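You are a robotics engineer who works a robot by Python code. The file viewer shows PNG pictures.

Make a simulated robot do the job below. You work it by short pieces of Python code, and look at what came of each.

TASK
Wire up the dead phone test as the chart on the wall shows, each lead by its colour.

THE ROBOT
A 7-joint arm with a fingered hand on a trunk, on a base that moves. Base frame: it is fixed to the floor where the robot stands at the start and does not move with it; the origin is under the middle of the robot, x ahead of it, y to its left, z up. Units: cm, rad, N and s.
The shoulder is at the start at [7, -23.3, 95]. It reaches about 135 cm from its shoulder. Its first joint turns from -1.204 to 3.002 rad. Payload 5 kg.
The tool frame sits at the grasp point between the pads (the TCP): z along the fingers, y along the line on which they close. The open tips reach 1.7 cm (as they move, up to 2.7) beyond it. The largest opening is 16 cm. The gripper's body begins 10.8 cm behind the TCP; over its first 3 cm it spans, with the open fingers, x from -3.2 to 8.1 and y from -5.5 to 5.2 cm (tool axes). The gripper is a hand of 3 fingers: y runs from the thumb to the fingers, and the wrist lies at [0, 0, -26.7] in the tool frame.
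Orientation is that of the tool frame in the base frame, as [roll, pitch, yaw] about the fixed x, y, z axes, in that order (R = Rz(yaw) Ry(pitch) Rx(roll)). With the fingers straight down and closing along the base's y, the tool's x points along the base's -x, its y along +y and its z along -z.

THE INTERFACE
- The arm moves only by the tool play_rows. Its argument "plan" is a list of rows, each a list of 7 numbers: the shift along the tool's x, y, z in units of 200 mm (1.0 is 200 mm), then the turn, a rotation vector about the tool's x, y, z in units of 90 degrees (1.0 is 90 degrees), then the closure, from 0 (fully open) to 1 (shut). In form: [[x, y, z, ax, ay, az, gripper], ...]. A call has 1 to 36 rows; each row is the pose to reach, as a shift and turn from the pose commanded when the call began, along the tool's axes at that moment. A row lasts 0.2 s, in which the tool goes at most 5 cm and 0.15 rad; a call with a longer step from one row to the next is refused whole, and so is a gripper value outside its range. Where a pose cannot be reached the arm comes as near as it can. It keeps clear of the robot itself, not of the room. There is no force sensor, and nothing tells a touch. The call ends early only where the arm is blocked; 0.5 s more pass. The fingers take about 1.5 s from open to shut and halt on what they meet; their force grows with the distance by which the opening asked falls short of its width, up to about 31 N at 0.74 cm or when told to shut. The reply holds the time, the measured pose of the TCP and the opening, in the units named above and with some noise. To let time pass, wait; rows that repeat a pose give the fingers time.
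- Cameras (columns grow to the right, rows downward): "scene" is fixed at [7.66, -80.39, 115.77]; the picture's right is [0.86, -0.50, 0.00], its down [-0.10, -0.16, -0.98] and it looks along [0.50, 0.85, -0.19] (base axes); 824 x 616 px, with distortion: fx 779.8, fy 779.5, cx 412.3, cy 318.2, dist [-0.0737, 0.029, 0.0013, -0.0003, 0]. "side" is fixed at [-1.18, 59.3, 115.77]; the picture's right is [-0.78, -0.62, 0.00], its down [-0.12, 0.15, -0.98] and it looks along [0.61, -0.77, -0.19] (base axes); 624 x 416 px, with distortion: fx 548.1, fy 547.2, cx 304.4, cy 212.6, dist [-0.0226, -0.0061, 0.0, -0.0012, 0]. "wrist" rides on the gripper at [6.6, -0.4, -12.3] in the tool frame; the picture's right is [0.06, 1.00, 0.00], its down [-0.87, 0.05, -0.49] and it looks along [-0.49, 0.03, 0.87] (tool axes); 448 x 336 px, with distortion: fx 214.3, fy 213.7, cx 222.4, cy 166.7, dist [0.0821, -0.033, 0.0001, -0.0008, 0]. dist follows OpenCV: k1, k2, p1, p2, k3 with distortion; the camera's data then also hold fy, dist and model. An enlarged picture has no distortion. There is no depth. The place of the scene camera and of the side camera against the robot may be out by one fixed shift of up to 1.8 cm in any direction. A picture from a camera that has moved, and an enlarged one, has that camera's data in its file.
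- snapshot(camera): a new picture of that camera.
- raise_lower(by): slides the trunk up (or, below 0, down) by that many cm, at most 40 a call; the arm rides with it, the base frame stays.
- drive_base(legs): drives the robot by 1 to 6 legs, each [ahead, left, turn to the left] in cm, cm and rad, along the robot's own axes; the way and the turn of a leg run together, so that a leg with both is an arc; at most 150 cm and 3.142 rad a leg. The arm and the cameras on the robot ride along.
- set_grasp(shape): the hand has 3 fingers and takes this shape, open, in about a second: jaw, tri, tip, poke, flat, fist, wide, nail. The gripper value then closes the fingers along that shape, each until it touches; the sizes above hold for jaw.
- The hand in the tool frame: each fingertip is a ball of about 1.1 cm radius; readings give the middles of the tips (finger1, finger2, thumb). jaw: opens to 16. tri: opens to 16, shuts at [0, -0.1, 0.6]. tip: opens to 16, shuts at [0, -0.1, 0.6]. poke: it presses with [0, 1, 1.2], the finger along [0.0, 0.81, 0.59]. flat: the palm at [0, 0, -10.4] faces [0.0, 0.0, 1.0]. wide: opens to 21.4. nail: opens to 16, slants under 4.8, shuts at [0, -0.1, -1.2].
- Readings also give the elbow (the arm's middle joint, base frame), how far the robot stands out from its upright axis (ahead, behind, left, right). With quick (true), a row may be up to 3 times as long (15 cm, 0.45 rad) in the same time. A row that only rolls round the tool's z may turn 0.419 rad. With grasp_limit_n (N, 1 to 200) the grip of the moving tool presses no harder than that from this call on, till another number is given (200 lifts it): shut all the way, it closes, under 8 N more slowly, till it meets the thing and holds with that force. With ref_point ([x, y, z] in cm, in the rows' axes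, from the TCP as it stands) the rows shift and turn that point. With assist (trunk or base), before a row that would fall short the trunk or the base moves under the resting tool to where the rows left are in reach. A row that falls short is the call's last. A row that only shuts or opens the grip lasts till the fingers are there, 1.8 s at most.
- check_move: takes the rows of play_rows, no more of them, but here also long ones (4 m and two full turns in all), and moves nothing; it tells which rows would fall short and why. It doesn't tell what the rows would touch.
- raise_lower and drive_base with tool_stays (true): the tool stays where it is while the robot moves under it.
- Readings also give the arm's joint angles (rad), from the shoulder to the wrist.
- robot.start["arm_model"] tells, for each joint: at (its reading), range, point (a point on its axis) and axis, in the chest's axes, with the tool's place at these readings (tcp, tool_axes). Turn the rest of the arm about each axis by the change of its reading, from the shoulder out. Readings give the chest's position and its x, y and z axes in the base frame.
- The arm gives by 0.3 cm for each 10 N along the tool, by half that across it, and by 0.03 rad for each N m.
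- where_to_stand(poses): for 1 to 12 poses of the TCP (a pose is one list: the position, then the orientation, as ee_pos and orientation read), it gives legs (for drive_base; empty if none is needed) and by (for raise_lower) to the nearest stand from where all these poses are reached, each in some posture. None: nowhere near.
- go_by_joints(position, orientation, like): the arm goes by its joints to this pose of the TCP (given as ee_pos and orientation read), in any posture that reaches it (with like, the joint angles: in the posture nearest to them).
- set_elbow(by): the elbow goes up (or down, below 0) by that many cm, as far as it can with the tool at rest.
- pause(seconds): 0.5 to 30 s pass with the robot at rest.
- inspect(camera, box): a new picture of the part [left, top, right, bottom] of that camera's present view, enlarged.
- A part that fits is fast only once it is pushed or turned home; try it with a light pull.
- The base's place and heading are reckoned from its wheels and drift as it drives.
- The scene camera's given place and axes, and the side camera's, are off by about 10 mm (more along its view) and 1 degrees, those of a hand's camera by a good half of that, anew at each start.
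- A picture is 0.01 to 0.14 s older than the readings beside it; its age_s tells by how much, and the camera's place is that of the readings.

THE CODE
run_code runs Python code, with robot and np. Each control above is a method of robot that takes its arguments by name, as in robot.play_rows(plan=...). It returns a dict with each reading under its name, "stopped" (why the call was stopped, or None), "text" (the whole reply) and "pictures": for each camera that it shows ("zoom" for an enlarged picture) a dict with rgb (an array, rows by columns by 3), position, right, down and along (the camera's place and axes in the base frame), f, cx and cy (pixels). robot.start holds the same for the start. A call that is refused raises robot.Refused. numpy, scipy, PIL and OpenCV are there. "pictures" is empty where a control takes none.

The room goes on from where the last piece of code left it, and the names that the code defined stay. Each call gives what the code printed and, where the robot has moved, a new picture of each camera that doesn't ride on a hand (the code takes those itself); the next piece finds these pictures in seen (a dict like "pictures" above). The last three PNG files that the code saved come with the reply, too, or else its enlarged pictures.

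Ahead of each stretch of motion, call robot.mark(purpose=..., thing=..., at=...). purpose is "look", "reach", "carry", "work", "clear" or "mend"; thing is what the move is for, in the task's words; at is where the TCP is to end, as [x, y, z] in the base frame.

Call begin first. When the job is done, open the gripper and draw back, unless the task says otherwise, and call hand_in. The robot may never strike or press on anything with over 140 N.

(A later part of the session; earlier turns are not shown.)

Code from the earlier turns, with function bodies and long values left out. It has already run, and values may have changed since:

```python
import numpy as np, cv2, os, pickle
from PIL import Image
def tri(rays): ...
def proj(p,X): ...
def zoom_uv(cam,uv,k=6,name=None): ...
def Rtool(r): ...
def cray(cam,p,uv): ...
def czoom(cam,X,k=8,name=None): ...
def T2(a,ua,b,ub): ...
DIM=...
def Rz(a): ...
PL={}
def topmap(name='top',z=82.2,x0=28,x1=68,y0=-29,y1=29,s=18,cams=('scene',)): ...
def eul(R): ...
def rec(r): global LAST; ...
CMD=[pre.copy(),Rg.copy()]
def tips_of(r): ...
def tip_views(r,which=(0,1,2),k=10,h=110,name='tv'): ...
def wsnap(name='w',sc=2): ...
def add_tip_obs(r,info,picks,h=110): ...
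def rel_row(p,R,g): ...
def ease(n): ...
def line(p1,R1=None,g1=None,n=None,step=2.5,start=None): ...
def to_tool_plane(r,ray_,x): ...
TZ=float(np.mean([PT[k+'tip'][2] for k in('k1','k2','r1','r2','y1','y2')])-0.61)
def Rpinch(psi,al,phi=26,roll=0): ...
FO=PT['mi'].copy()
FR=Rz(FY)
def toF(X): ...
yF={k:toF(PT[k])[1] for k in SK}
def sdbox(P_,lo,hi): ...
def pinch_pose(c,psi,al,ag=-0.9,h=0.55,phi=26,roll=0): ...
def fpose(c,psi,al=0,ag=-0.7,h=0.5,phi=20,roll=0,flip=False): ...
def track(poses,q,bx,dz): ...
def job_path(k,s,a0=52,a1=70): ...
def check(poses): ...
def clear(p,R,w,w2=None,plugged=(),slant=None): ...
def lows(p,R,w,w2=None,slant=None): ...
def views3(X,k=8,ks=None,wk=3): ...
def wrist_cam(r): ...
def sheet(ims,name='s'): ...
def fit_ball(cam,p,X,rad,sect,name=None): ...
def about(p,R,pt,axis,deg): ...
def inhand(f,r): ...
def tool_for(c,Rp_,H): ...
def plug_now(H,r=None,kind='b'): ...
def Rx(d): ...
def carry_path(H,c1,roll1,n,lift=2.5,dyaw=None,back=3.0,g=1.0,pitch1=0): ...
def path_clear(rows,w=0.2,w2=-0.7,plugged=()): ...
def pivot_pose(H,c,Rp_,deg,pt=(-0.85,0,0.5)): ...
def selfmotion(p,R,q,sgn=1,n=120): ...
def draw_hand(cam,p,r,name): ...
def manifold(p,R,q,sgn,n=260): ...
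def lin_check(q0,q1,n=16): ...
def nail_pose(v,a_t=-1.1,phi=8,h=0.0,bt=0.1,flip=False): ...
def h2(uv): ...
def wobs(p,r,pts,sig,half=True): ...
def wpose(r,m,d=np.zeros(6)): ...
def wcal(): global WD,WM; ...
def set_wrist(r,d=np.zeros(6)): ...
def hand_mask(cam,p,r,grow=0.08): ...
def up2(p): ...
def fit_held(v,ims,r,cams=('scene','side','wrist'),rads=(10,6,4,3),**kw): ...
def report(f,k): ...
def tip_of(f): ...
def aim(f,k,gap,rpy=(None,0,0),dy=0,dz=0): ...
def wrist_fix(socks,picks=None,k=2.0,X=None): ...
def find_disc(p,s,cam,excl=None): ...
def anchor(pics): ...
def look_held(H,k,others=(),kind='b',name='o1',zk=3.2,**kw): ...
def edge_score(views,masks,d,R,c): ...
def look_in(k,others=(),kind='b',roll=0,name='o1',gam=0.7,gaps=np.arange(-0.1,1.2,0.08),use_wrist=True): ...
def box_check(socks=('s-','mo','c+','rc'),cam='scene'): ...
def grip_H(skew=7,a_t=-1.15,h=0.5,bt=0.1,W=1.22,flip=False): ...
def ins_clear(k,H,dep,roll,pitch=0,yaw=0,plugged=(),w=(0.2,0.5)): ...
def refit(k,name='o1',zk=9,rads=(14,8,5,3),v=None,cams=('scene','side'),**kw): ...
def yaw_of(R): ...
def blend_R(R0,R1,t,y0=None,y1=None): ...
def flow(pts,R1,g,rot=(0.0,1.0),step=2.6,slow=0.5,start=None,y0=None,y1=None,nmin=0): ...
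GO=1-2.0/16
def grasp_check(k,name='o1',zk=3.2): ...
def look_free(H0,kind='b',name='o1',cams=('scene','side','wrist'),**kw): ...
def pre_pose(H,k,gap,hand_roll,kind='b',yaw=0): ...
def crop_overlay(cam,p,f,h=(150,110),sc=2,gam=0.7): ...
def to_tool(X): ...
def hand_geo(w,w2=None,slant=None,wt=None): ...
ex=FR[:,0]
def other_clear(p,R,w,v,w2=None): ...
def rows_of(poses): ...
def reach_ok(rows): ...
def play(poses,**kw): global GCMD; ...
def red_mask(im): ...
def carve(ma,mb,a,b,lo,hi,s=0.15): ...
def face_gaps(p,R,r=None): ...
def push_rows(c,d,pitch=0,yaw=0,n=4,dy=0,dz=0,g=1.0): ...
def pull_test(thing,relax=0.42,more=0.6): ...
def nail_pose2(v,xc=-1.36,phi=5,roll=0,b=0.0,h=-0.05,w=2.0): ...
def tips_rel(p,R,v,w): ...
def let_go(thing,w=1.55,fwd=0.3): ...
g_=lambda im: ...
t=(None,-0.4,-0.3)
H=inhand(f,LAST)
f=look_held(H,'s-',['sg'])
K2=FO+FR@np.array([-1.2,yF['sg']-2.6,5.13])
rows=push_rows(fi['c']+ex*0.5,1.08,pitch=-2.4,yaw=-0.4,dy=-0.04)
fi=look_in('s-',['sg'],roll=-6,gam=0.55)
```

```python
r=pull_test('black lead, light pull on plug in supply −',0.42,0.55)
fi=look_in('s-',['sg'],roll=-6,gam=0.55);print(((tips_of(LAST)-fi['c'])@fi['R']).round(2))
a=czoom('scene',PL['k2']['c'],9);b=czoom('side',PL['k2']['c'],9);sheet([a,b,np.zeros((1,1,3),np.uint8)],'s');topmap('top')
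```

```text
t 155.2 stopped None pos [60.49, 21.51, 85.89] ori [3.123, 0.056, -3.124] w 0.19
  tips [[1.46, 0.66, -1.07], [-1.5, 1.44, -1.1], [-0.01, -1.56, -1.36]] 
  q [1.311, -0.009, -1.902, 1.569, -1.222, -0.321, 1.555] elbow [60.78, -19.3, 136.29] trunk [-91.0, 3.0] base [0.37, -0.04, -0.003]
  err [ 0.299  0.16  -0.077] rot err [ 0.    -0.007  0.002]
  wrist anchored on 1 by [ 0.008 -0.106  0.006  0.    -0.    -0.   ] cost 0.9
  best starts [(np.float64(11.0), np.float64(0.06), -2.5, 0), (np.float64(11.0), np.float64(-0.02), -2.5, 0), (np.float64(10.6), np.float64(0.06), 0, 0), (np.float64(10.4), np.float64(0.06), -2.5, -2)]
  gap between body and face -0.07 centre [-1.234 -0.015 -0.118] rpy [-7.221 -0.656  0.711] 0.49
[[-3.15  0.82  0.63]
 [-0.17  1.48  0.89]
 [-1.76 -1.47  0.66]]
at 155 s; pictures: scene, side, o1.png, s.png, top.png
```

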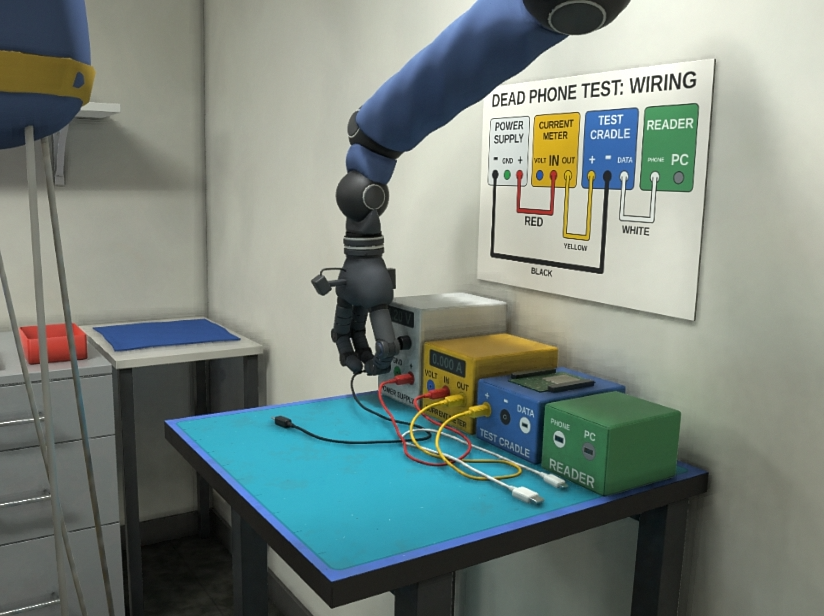

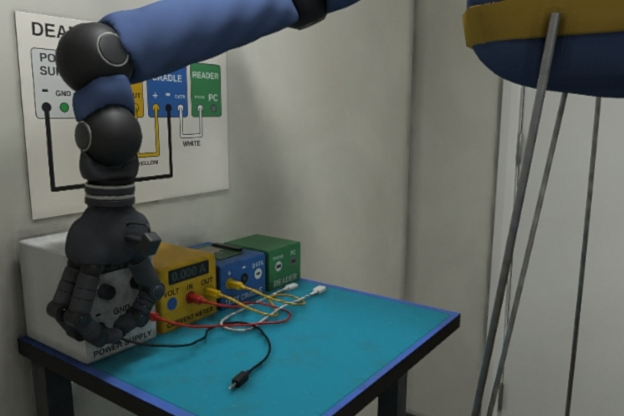

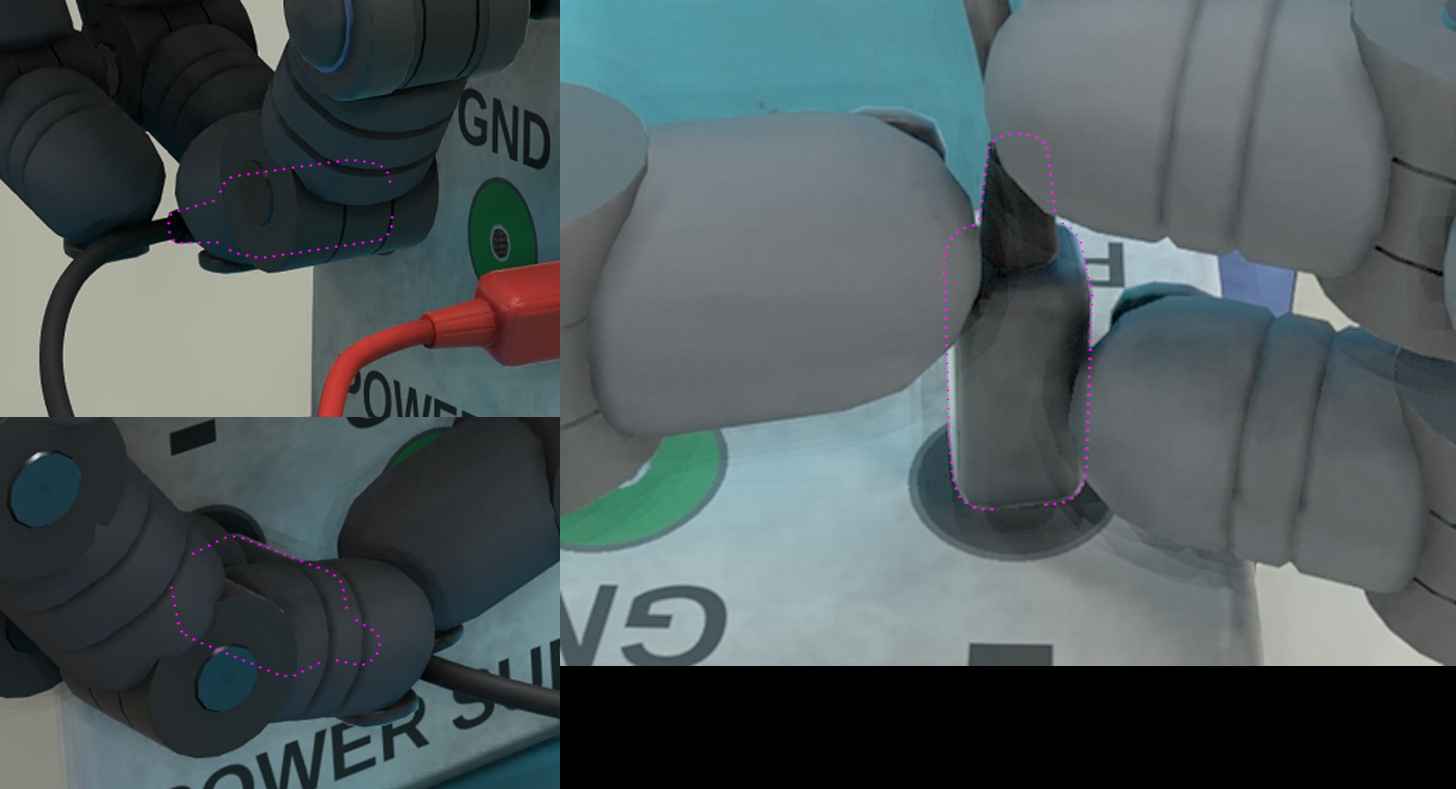

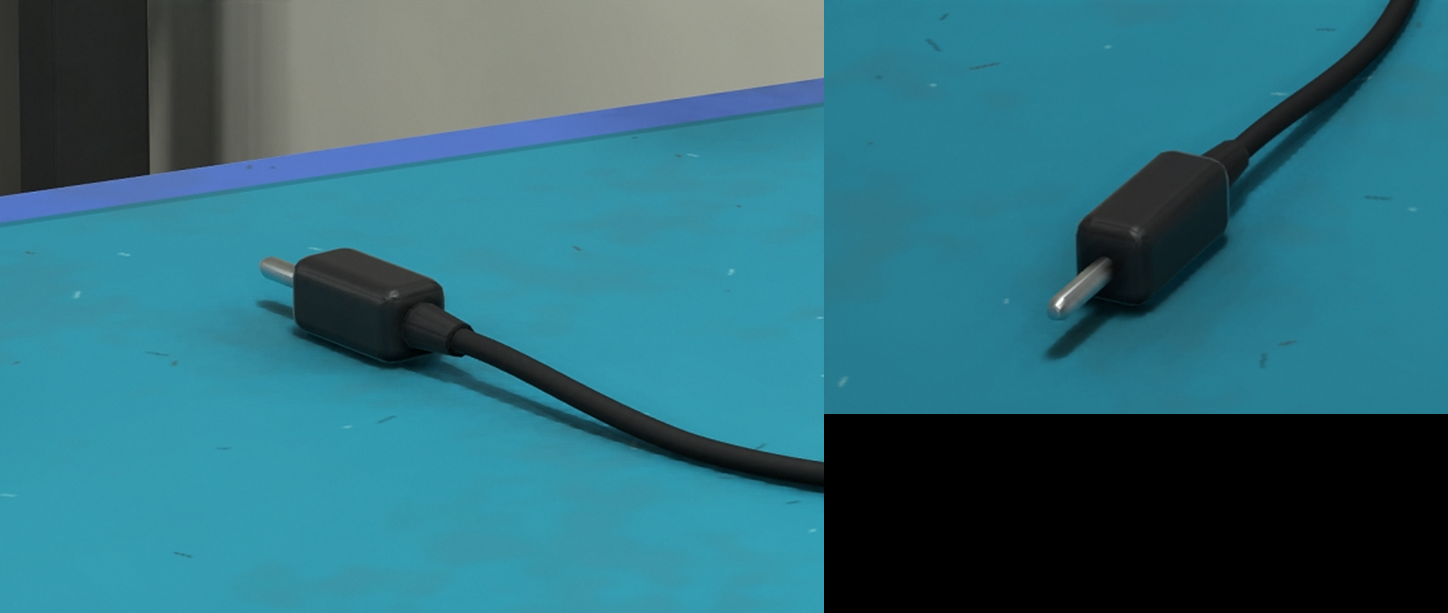

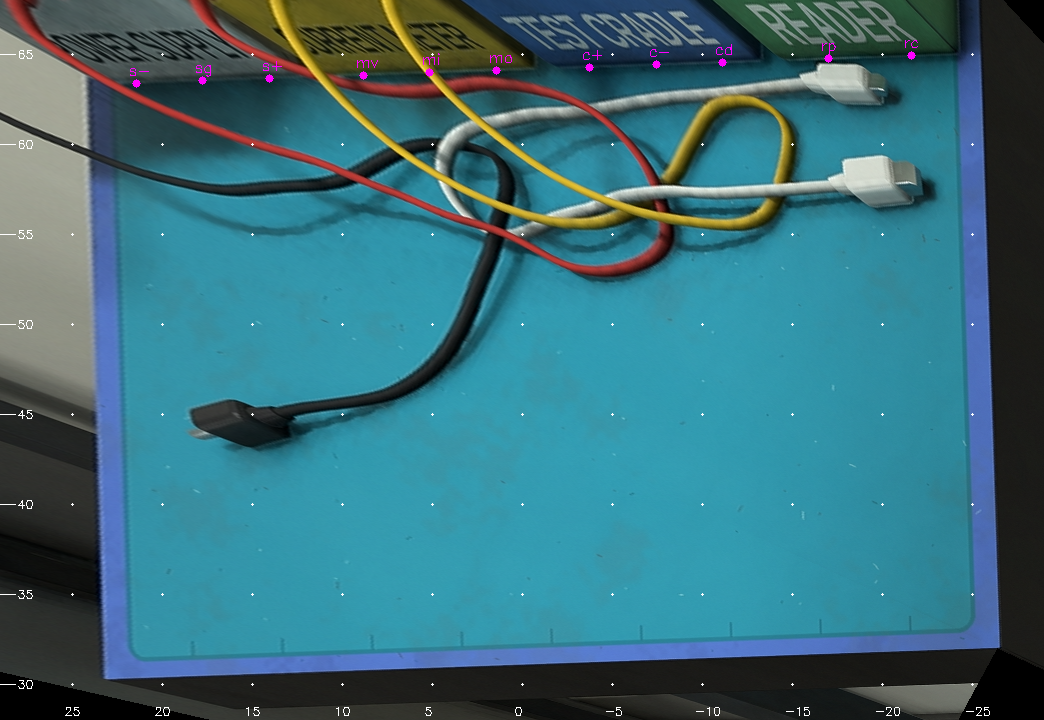

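```python
tp=T2(a,(264,267),b,(1056-824,309)) if False else None
def from2(a,b,ta,tb,ra,rb,kind='b'):
    t=tri([cray('scene',a,ta),cray('side',b,tb)]);r_=tri([cray('scene',a,ra),cray('side',b,rb)])
    t=t[0] if isinstance(t,tuple) else t;r_=r_[0] if isinstance(r_,tuple) else r_
    d=DIM[kind];u=t-r_;yaw=np.arctan2(u[1],u[0]);print('tip',t,'rel',r_,np.linalg.norm(u))
    c=t-Rz(yaw)[:,0]*(d['L']/2+d['pl']);c[2]=TZ+d['H']/2
    return dict(c=c,yaw=yaw,R=Rz(yaw),kind=kind)
v=from2(a,b,(263,266),(1056-824,311),(462,342),(1238-824,152))
f=refit('k2','o1',v=v,prior=(1,1,0.1,0.02,0.05,0.3))
```

```text
tip [43.233 16.735 82.652] rel [44.507 11.888 82.66 ] 5.011308332012652
k2 [43.937 14.185 82.64 ] moved [-0.598  0.235 -0.026] rpy [ -5.929  -0.137 104.832] 0.95
at 155 s; pictures: o1.png
```

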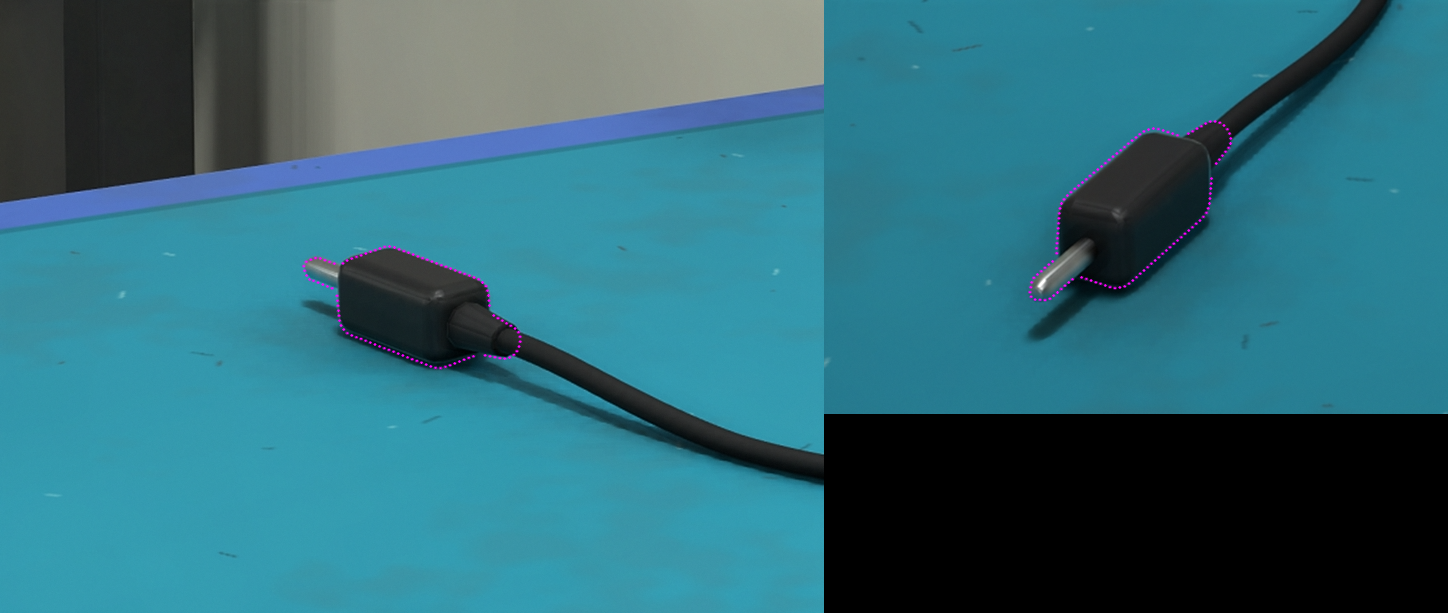

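```python
H_k1=H;PL['k2']['R']=Rz(PL['k2']['yaw'])
p0,R0=CMD[0].copy(),CMD[1].copy();up=-R0[:,2];g15=1-1.6/16
out=[(p0,R0,g15),(p0-ex*0.6+up*0.5,R0,GO),(p0-ex*1.4+up*1.3,R0,GO),(p0-ex*2.4+up*2.2,R0,GO)]
pg,Rg=nail_pose(PL['k2'],-1.25,5,-0.05);hov=pg+np.array([0,0,2.0])
rows=flow([out[-1][0]+np.array([-3,-0.5,1.8]),np.array([49,16,90.]),hov+np.array([0.3,0.2,3.5]),hov],Rg,GO,rot=(0.0,0.93),step=3.0,start=out[-1][:2])
print(len(rows),path_clear(out,2,2,('s+',))[0],path_clear(rows,2,2,('s+','s-'))[0])
if reach_ok(out+rows):
    robot.mark(purpose='clear',thing='black lead, first plug',at=out[-1][0].tolist());r=play(out,grasp_limit_n=6)
    robot.mark(purpose='reach',thing='black lead, second plug',at=pg.tolist())
    r=play(rows)
    refit('k2','o2',prior=(1,1,0.1,0.02,0.05,0.3));f,Tf=grasp_check('k2')
    fi=look_in('s-',roll=-6,use_wrist=False,name='o3')
```

```text
17 {'supply': (0.66, 'f2d'), 'knob2': (1.01, 'tdrum'), 'plug s+': (1.22, 'tm')} {}
t 157.0 stopped None pos [57.52, 21.13, 88.16] ori [3.123, 0.058, -3.124] w 1.89
  tips [[1.43, 1.93, -1.24], [-1.46, 2.14, -1.04], [0.02, -2.25, -1.34]] 
  q [1.33, -0.003, -1.895, 1.656, -1.253, -0.33, 1.637] elbow [61.52, -19.77, 137.33] trunk [-91.0, 3.0] base [0.36, -0.04, -0.003]
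  err [-0.164 -0.09  -0.004] rot err [ 0.    -0.009  0.002]
t 160.9 stopped None pos [44.38, 13.03, 83.87] ori [-3.139, 0.002, -1.226] w 1.88
  tips [[1.43, 1.93, -1.24], [-1.46, 2.14, -1.04], [0.02, -2.25, -1.34]] 
  q [1.415, -0.019, -2.187, 1.92, -1.033, -0.354, -0.024] elbow [61.97, -19.34, 141.23] trunk [-91.0, 3.0] base [0.36, -0.04, -0.003]
  err [-0.013  0.153 -0.199] rot err [ 0.003 -0.002 -0.001]
k2 [43.869 14.272 82.69 ] moved [-0.068  0.086  0.051] rpy [  9.157  -1.902 107.554] 0.84
  seen from wrist: shift [-0.132  0.115  0.014] dyaw -2.7 med 0.93
  shut tips in plug frame [[-2.82, 1.09, 2.31], [0.17, 1.35, 2.31], [-1.06, -1.89, 2.47]] open [[-2.79, 1.52, 2.4], [0.07, 1.98, 2.2], [-1.02, -2.52, 2.51]]
  best starts [(np.float64(12.2), np.float64(-0.02), -2.5, 0), (np.float64(11.8), np.float64(-0.02), -2.5, 2), (np.float64(11.3), np.float64(-0.02), -2.5, -2), (np.float64(10.9), np.float64(-0.1), -2.5, 2)]
  gap between body and face -0.03 centre [-1.267 -0.012 -0.053] rpy [-11.865  -1.346   0.374] 0.58
at 161 s; pictures: scene, side, o2.png, o1.png, o3.png
```

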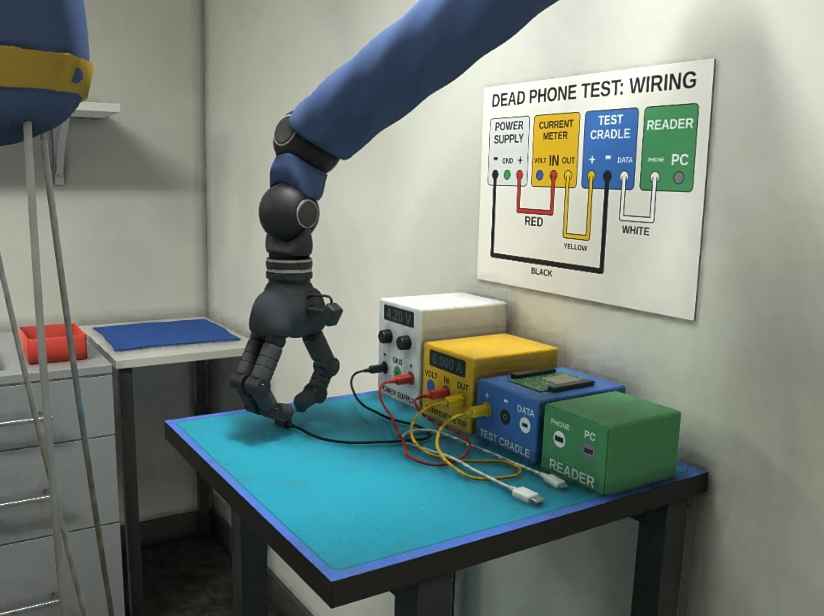

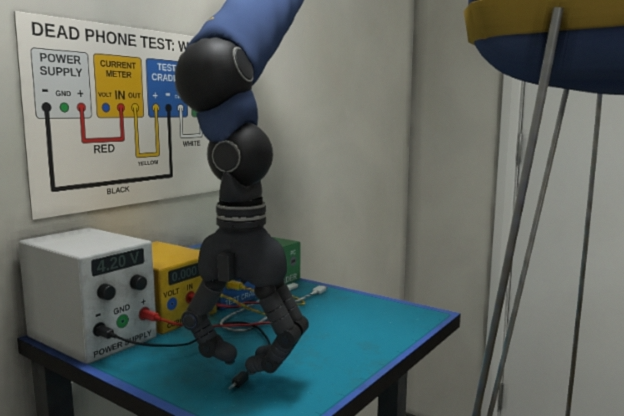

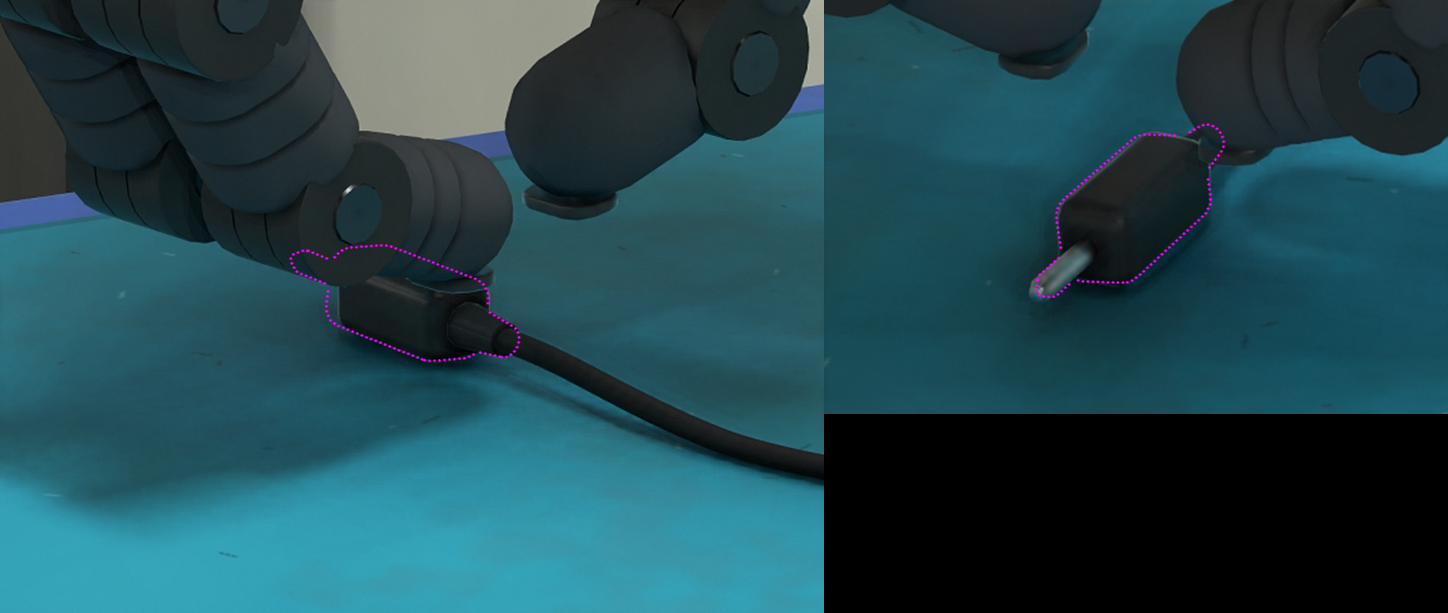

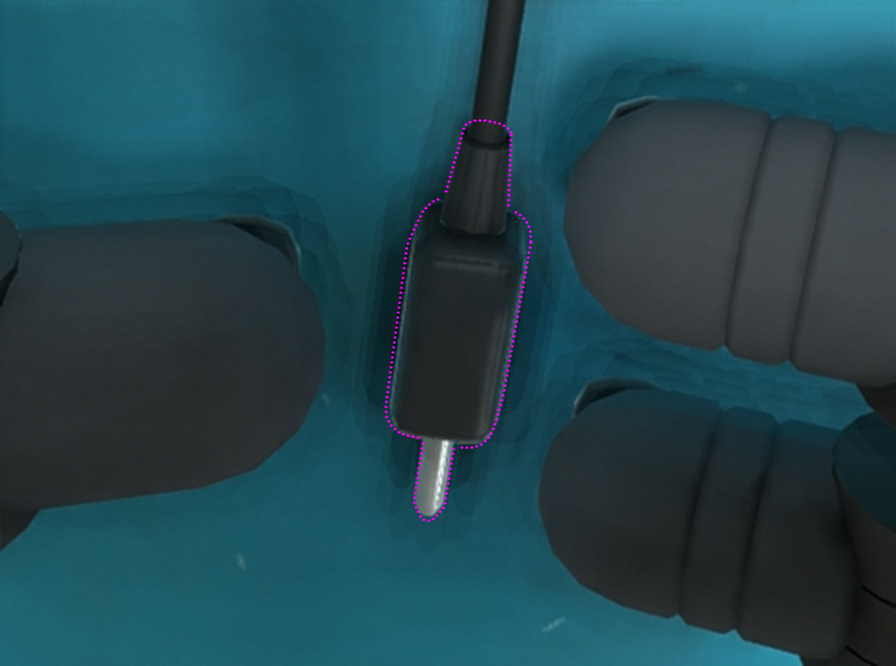

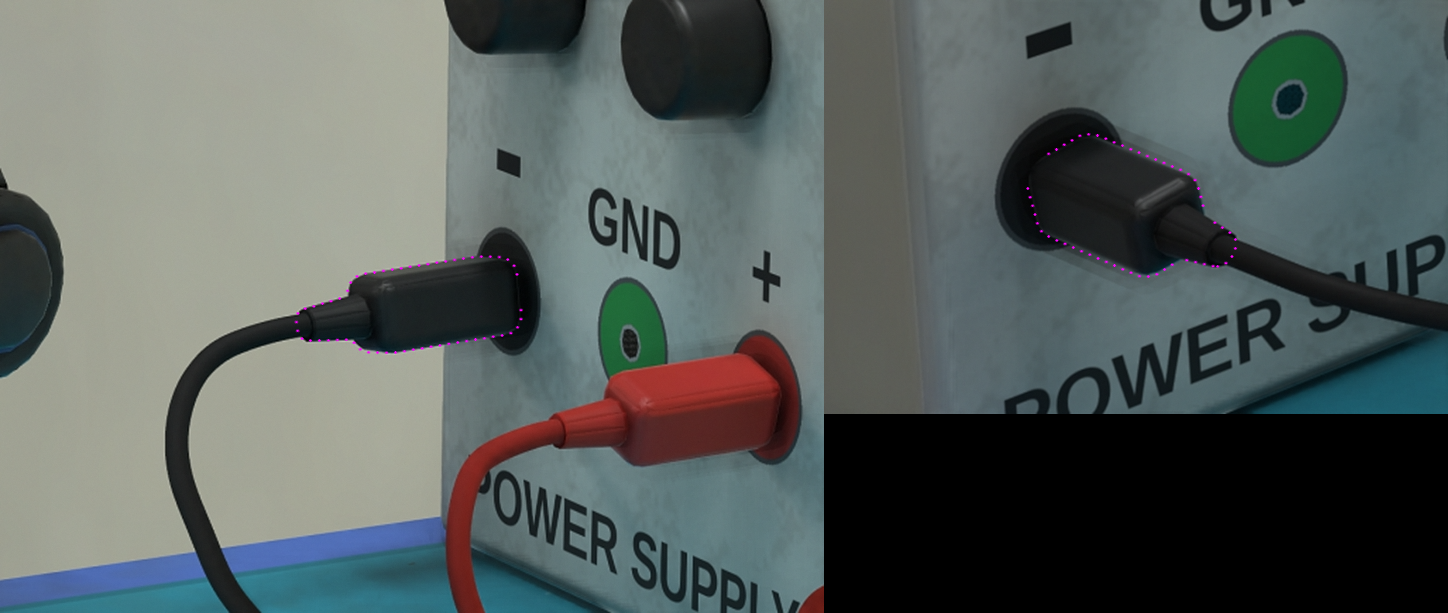

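```python
PL['k2']=dict(c=np.array([43.937,14.185,TZ+0.6]),yaw=np.radians(104.83),R=Rz(np.radians(104.83)),kind='b')
f,Tf=grasp_check('k2')
da=np.clip(-1.25-Tf[2,0],-0.25,0.25);db=np.clip(-0.12-(Tf[1,1]+Tf[2,1])/2,-0.2,0.2);print(da,db)
pg2=pg+Rz(PL['k2']['yaw'])@np.array([da,db,0.02])
robot.mark(purpose='reach',thing='black lead, second plug',at=pg2.tolist())
r=play([(pg2+[0,0,1.2],Rg,GO),(pg2+[0,0,0.4],Rg,GO),(pg2,Rg,GO),(pg2,Rg,1.0)],grasp_limit_n=6)
ft=np.array(r['fingertips'])
if ft[1,1]>1.3 and ft[2,1]<-1.35:
    robot.mark(purpose='carry',thing='black lead, second plug',at=(pg2+[0,0,2.2]).tolist())
    r=play([(pg2+[0,0,z],Rg,1.0) for z in (0.5,1.3,2.2)])
f,H=look_free(H_k1);print(H)
ims=look_free.ims
Image.fromarray(np.hstack([crop_overlay('scene',ims[0],f,h=(170,130),sc=2,gam=0.55),crop_overlay('side',ims[1],f,h=(170,130),sc=2,gam=0.55)])).save('s.png')
for roll in (16,20,24):
    pin,Rin=pre_pose(H,'c-',-1.39,roll);print(roll,clear(pin,Rin,0.8,-0.6,('c+',)),clear(pin,Rin,1.55,1.55,('c+',)))
```

```text
seen from wrist: shift [-0.004  0.144  0.   ] dyaw 0.0 med 0.44
  shut tips in plug frame [[-2.85, 1.1, 2.34], [0.14, 1.36, 2.35], [-1.09, -1.88, 2.5]] open [[-2.82, 1.53, 2.43], [0.04, 1.98, 2.24], [-1.06, -2.52, 2.55]]
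-0.15813234969808643 0.13854965252389073
t 162.8 stopped None pos [44.38, 12.79, 82.0] ori [-3.139, 0.002, -1.226] w 0.48
  tips [[1.54, 0.79, -1.21], [-1.4, 1.39, -1.16], [0.04, -1.8, -1.27]] 
  q [1.389, -0.016, -2.204, 1.895, -1.018, -0.37, -0.049] elbow [61.64, -19.46, 140.08] trunk [-91.0, 3.0] base [0.36, -0.04, -0.003]
  err [ 0.08   0.101 -0.089] rot err [ 0.003 -0.002 -0.001]
t 163.9 stopped None pos [44.37, 12.83, 84.33] ori [-3.139, 0.002, -1.226] w 0.23
  tips [[1.49, 0.63, -1.11], [-1.4, 1.39, -1.16], [-0.04, -1.52, -1.33]] 
  q [1.415, -0.012, -2.182, 1.93, -1.042, -0.358, -0.021] elbow [62.07, -19.63, 141.64] trunk [-91.0, 3.0] base [0.36, -0.04, -0.003]
  err [0.07  0.141 0.041] rot err [ 0.003 -0.002 -0.001]
  plug rpy [ -6.403  -1.24  111.767] skew -2.0 med 0.53
  tips in plug frame [[-3.07, 0.76, 0.73], [-0.16, 1.41, 0.79], [-1.61, -1.45, 0.68]]
(array([-1.621, -0.096, -0.529]), array([[-0.999,  0.033,  0.023],
       [ 0.035,  0.994,  0.108],
       [-0.02 ,  0.109, -0.994]]))
16 {'meter': (1.29, 'f2drum'), 'cradle': (0.09, 'f2drum'), 'plug c+': (0.45, 'f2d')} {'meter': (0.85, 'f2drum'), 'cradle': (0.06, 'f2drum'), 'plug c+': (0.14, 'f2d')}
20 {'cradle': (0.09, 'f2drum'), 'plug c+': (0.64, 'f2d')} {'meter': (1.45, 'f2drum'), 'cradle': (0.06, 'f2drum'), 'plug c+': (0.35, 'f2d')}
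24 {'cradle': (0.09, 'f2drum'), 'plug c+': (0.83, 'f2d')} {'cradle': (0.06, 'f2drum'), 'plug c+': (0.55, 'f2d')}
at 164 s; pictures: scene, side, o1.png, s.png
```

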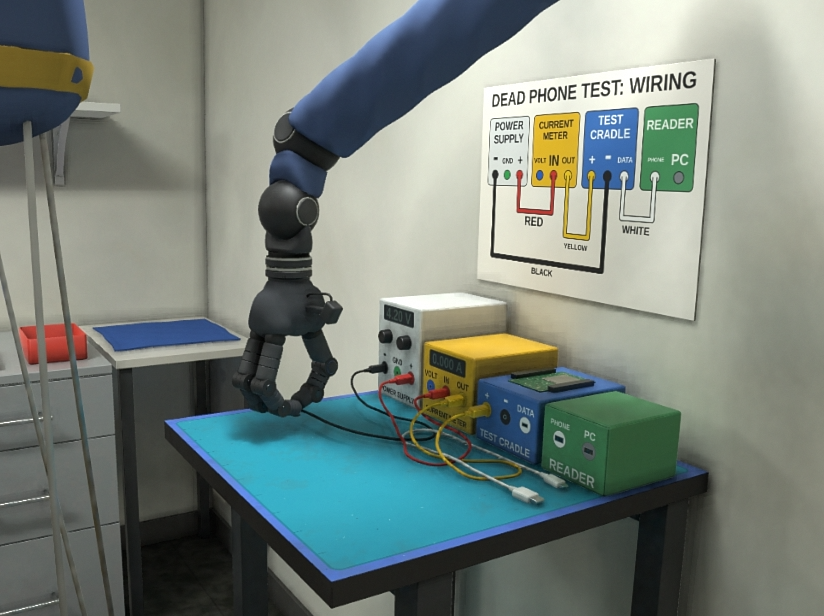

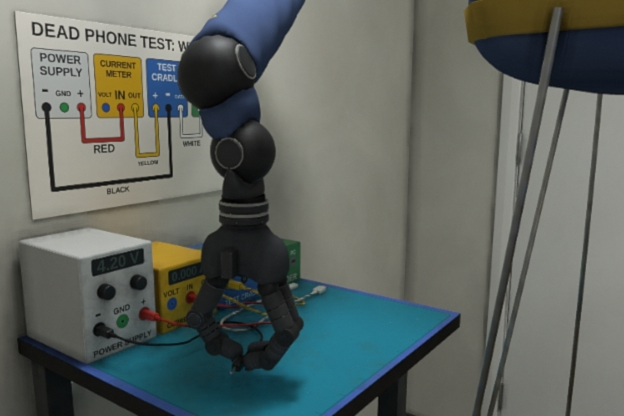

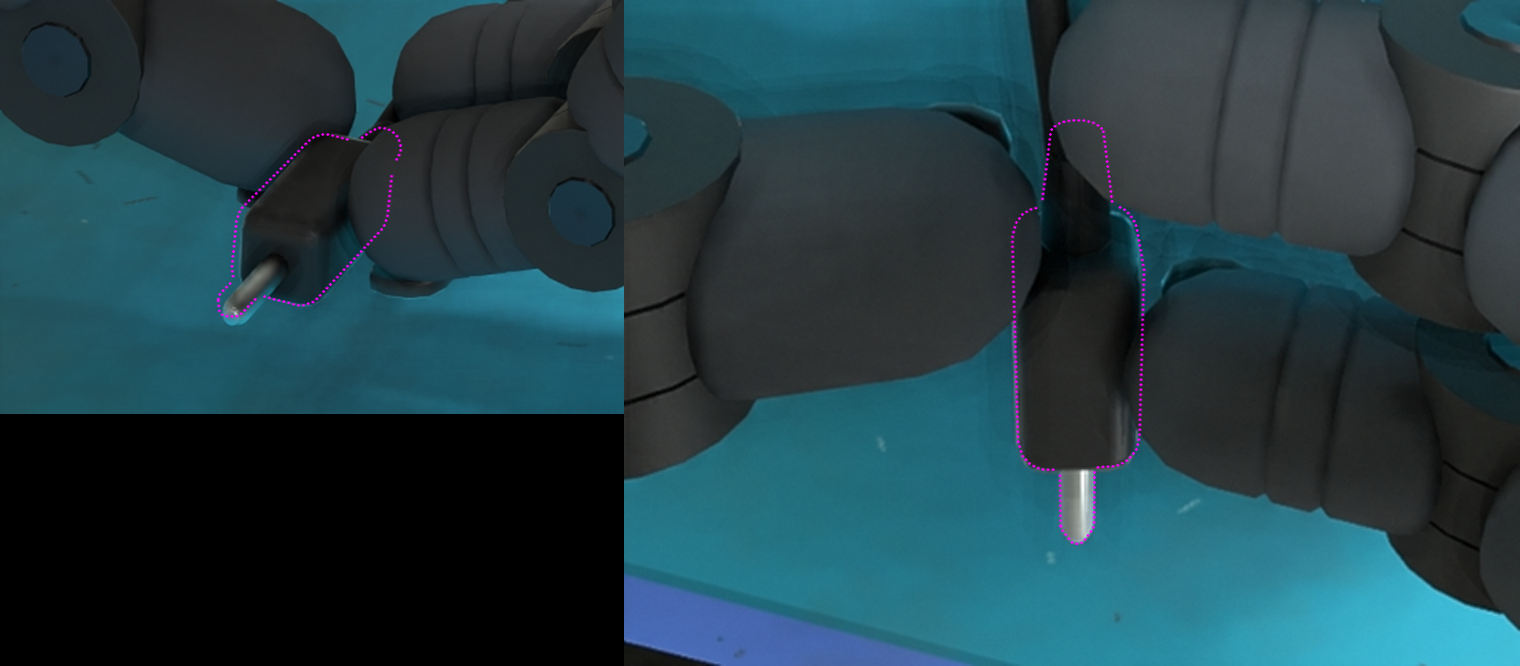

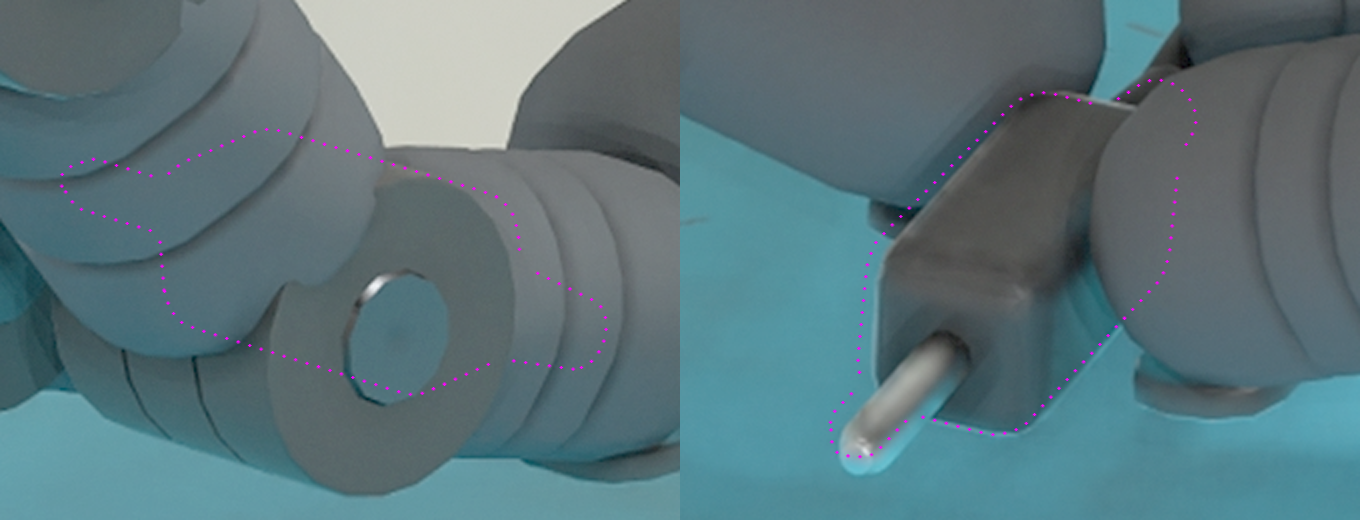

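```python
H=(np.array([-1.55,-0.1,-0.58]),H[1])
pp,Rr=pre_pose(H,'c-',0.6,20)
rows=flow([CMD[0]+np.array([0.3,-0.8,3.5]),np.array([46,5,91.]),np.array([50,-4.5,91.5]),pp+np.array([-3,-0.2,3.0]),pp],Rr,1.0,rot=(0.0,0.9),step=2.2)
print(len(rows),pp,path_clear(rows,0.7,-0.6,('mo','c+')),min(lows(p,R,0.9)[0][1] for p,R,g in rows))
if reach_ok(rows):
    robot.mark(purpose='carry',thing='black lead, second plug to cradle −',at=pp.tolist())
    r=play(rows)
    f=look_held(H,'c-',['cd']);print(((tips_of(LAST)-f['c'])@f['R']).round(2))
    a,b,wz=look_held.pics
    Image.fromarray(np.vstack([crop_overlay('scene',a,f,h=(190,90),sc=3,gam=0.55),crop_overlay('side',b,f,h=(190,90),sc=3,gam=0.55)])).save('s.png')
```

```text
21 [59.558 -7.292 86.058] ({'plug c+': (0.71, 'f2d')}, np.float64(2.1097434655902347), np.float64(0.12333903641780462)) 2.56
t 168.9 stopped None pos [59.64, -7.27, 86.01] ori [2.793, -0.03, -3.125] w 0.17
  tips [[1.53, 0.45, -1.18], [-1.4, 1.39, -1.16], [-0.04, -1.52, -1.33]] 
  q [1.311, 0.688, -1.955, 1.922, -0.799, -0.201, 1.086] elbow [50.69, -56.28, 138.67] trunk [-91.0, 3.0] base [0.36, -0.04, -0.003]
  err [ 0.082  0.022 -0.048] rot err [-0.    -0.001  0.006]
  wrist anchored on 2 by [-0.033 -0.066  0.01   0.    -0.    -0.   ] cost 0.53
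tip rel socket [-0.54   0.002 -0.111] rpy [13.546  2.908  1.273] med 0.9915977728230985 158
  moved from prediction [ 0.015 -0.021  0.063] [-0.242  3.076  0.212]
[[-3.05  0.66  0.48]
 [-0.09  1.49  0.65]
 [-1.55 -1.37  0.45]]
at 170 s; pictures: scene, side, o1.png, s.png
```

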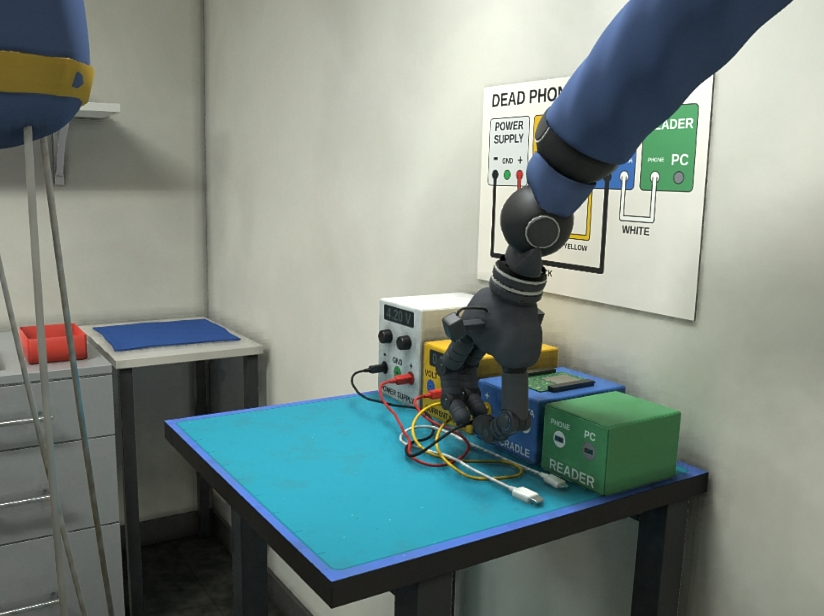

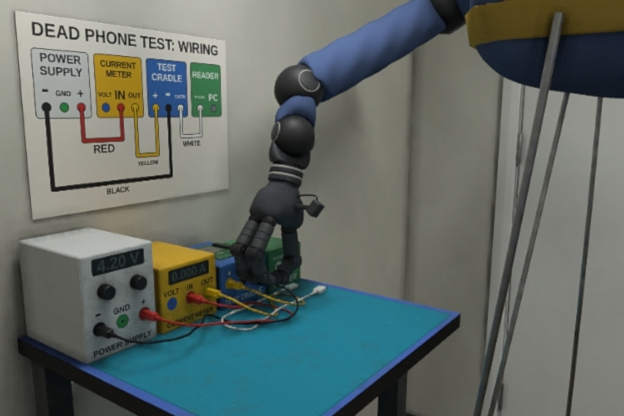

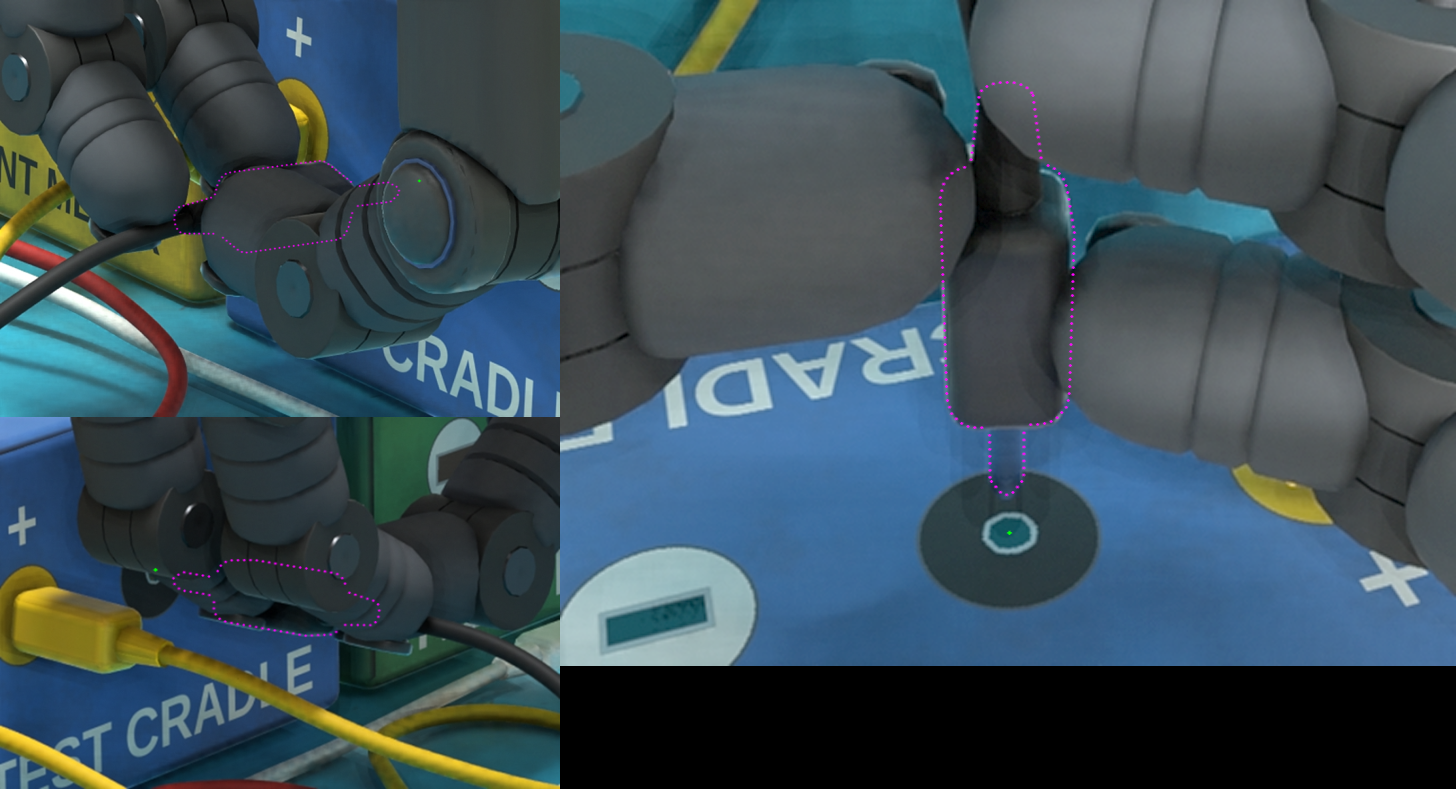

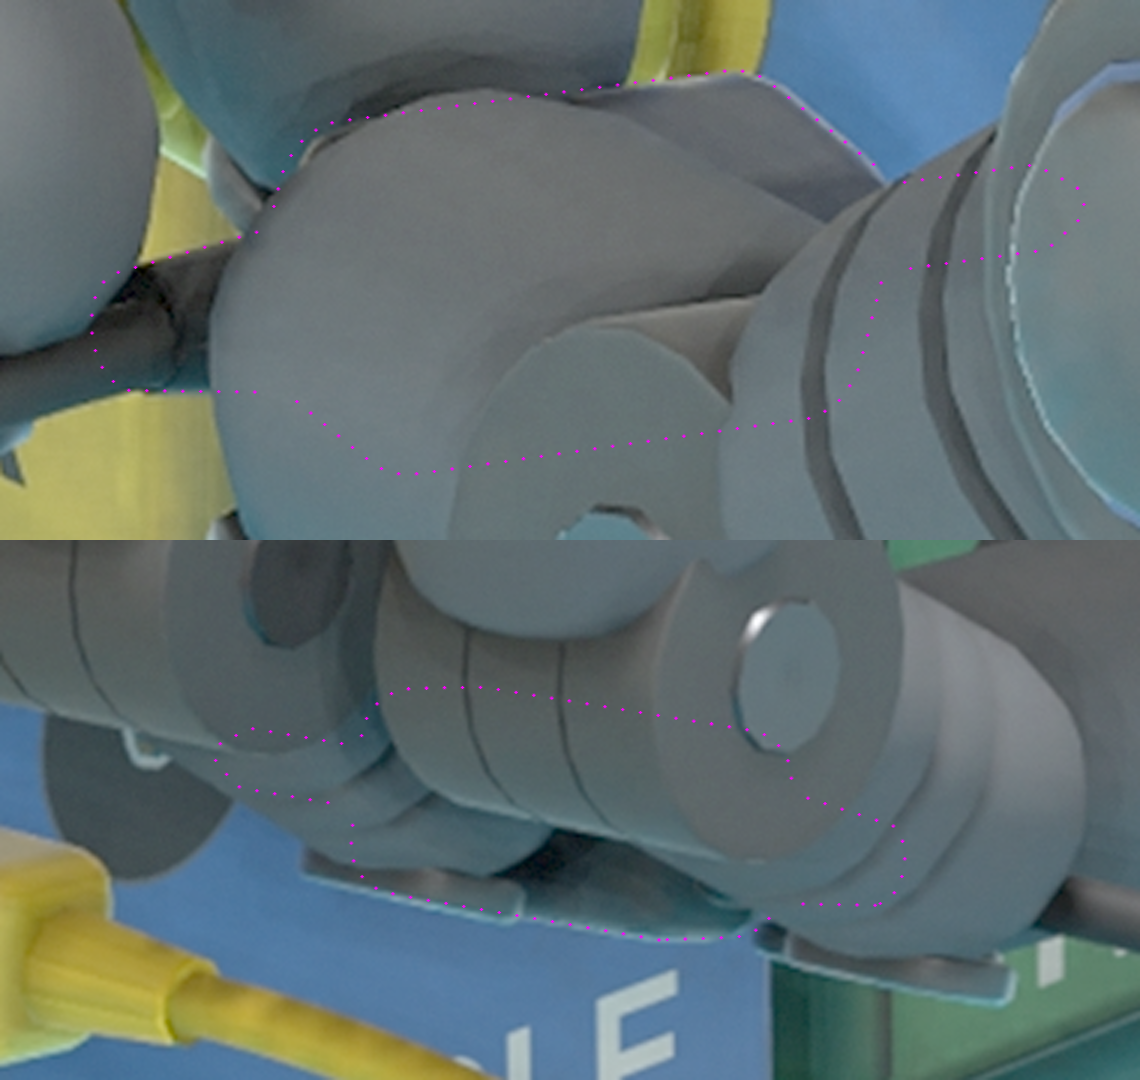

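```python
t=(None,-0.2,0.3)
rows=[aim(f,'c-',g_,t)+(1.0,) for g_ in (0.35,0.14)]
robot.mark(purpose='carry',thing='black lead, second plug to cradle −',at=rows[-1][0].tolist())
H=inhand(f,LAST);r=play(rows)
f=look_held(H,'c-',['cd']);print(((tips_of(LAST)-f['c'])@f['R']).round(2))
```

```text
t 170.2 stopped None pos [59.9, -7.13, 86.02] ori [2.79, 0.023, 3.135] w 0.17
  tips [[1.53, 0.45, -1.18], [-1.4, 1.39, -1.16], [-0.04, -1.52, -1.33]] 
  q [1.299, 0.698, -1.953, 1.943, -0.768, -0.269, 1.082] elbow [50.24, -56.6, 138.19] trunk [-91.0, 3.0] base [0.36, -0.04, -0.003]
  err [-0.086  0.075  0.083] rot err [-0.     0.001 -0.   ]
  wrist anchored on 2 by [-0.008 -0.042 -0.055 -0.001  0.     0.001] cost 2.19
tip rel socket [-0.245  0.067  0.025] rpy [13.563 -0.156 -0.066] med 0.6527782818667447 161
  moved from prediction [ 0.076  0.075 -0.043] [-0.026 -0.025 -0.006]
[[-3.12  0.65  0.58]
 [-0.16  1.48  0.76]
 [-1.62 -1.38  0.55]]
at 171 s; pictures: scene, side, o1.png
```

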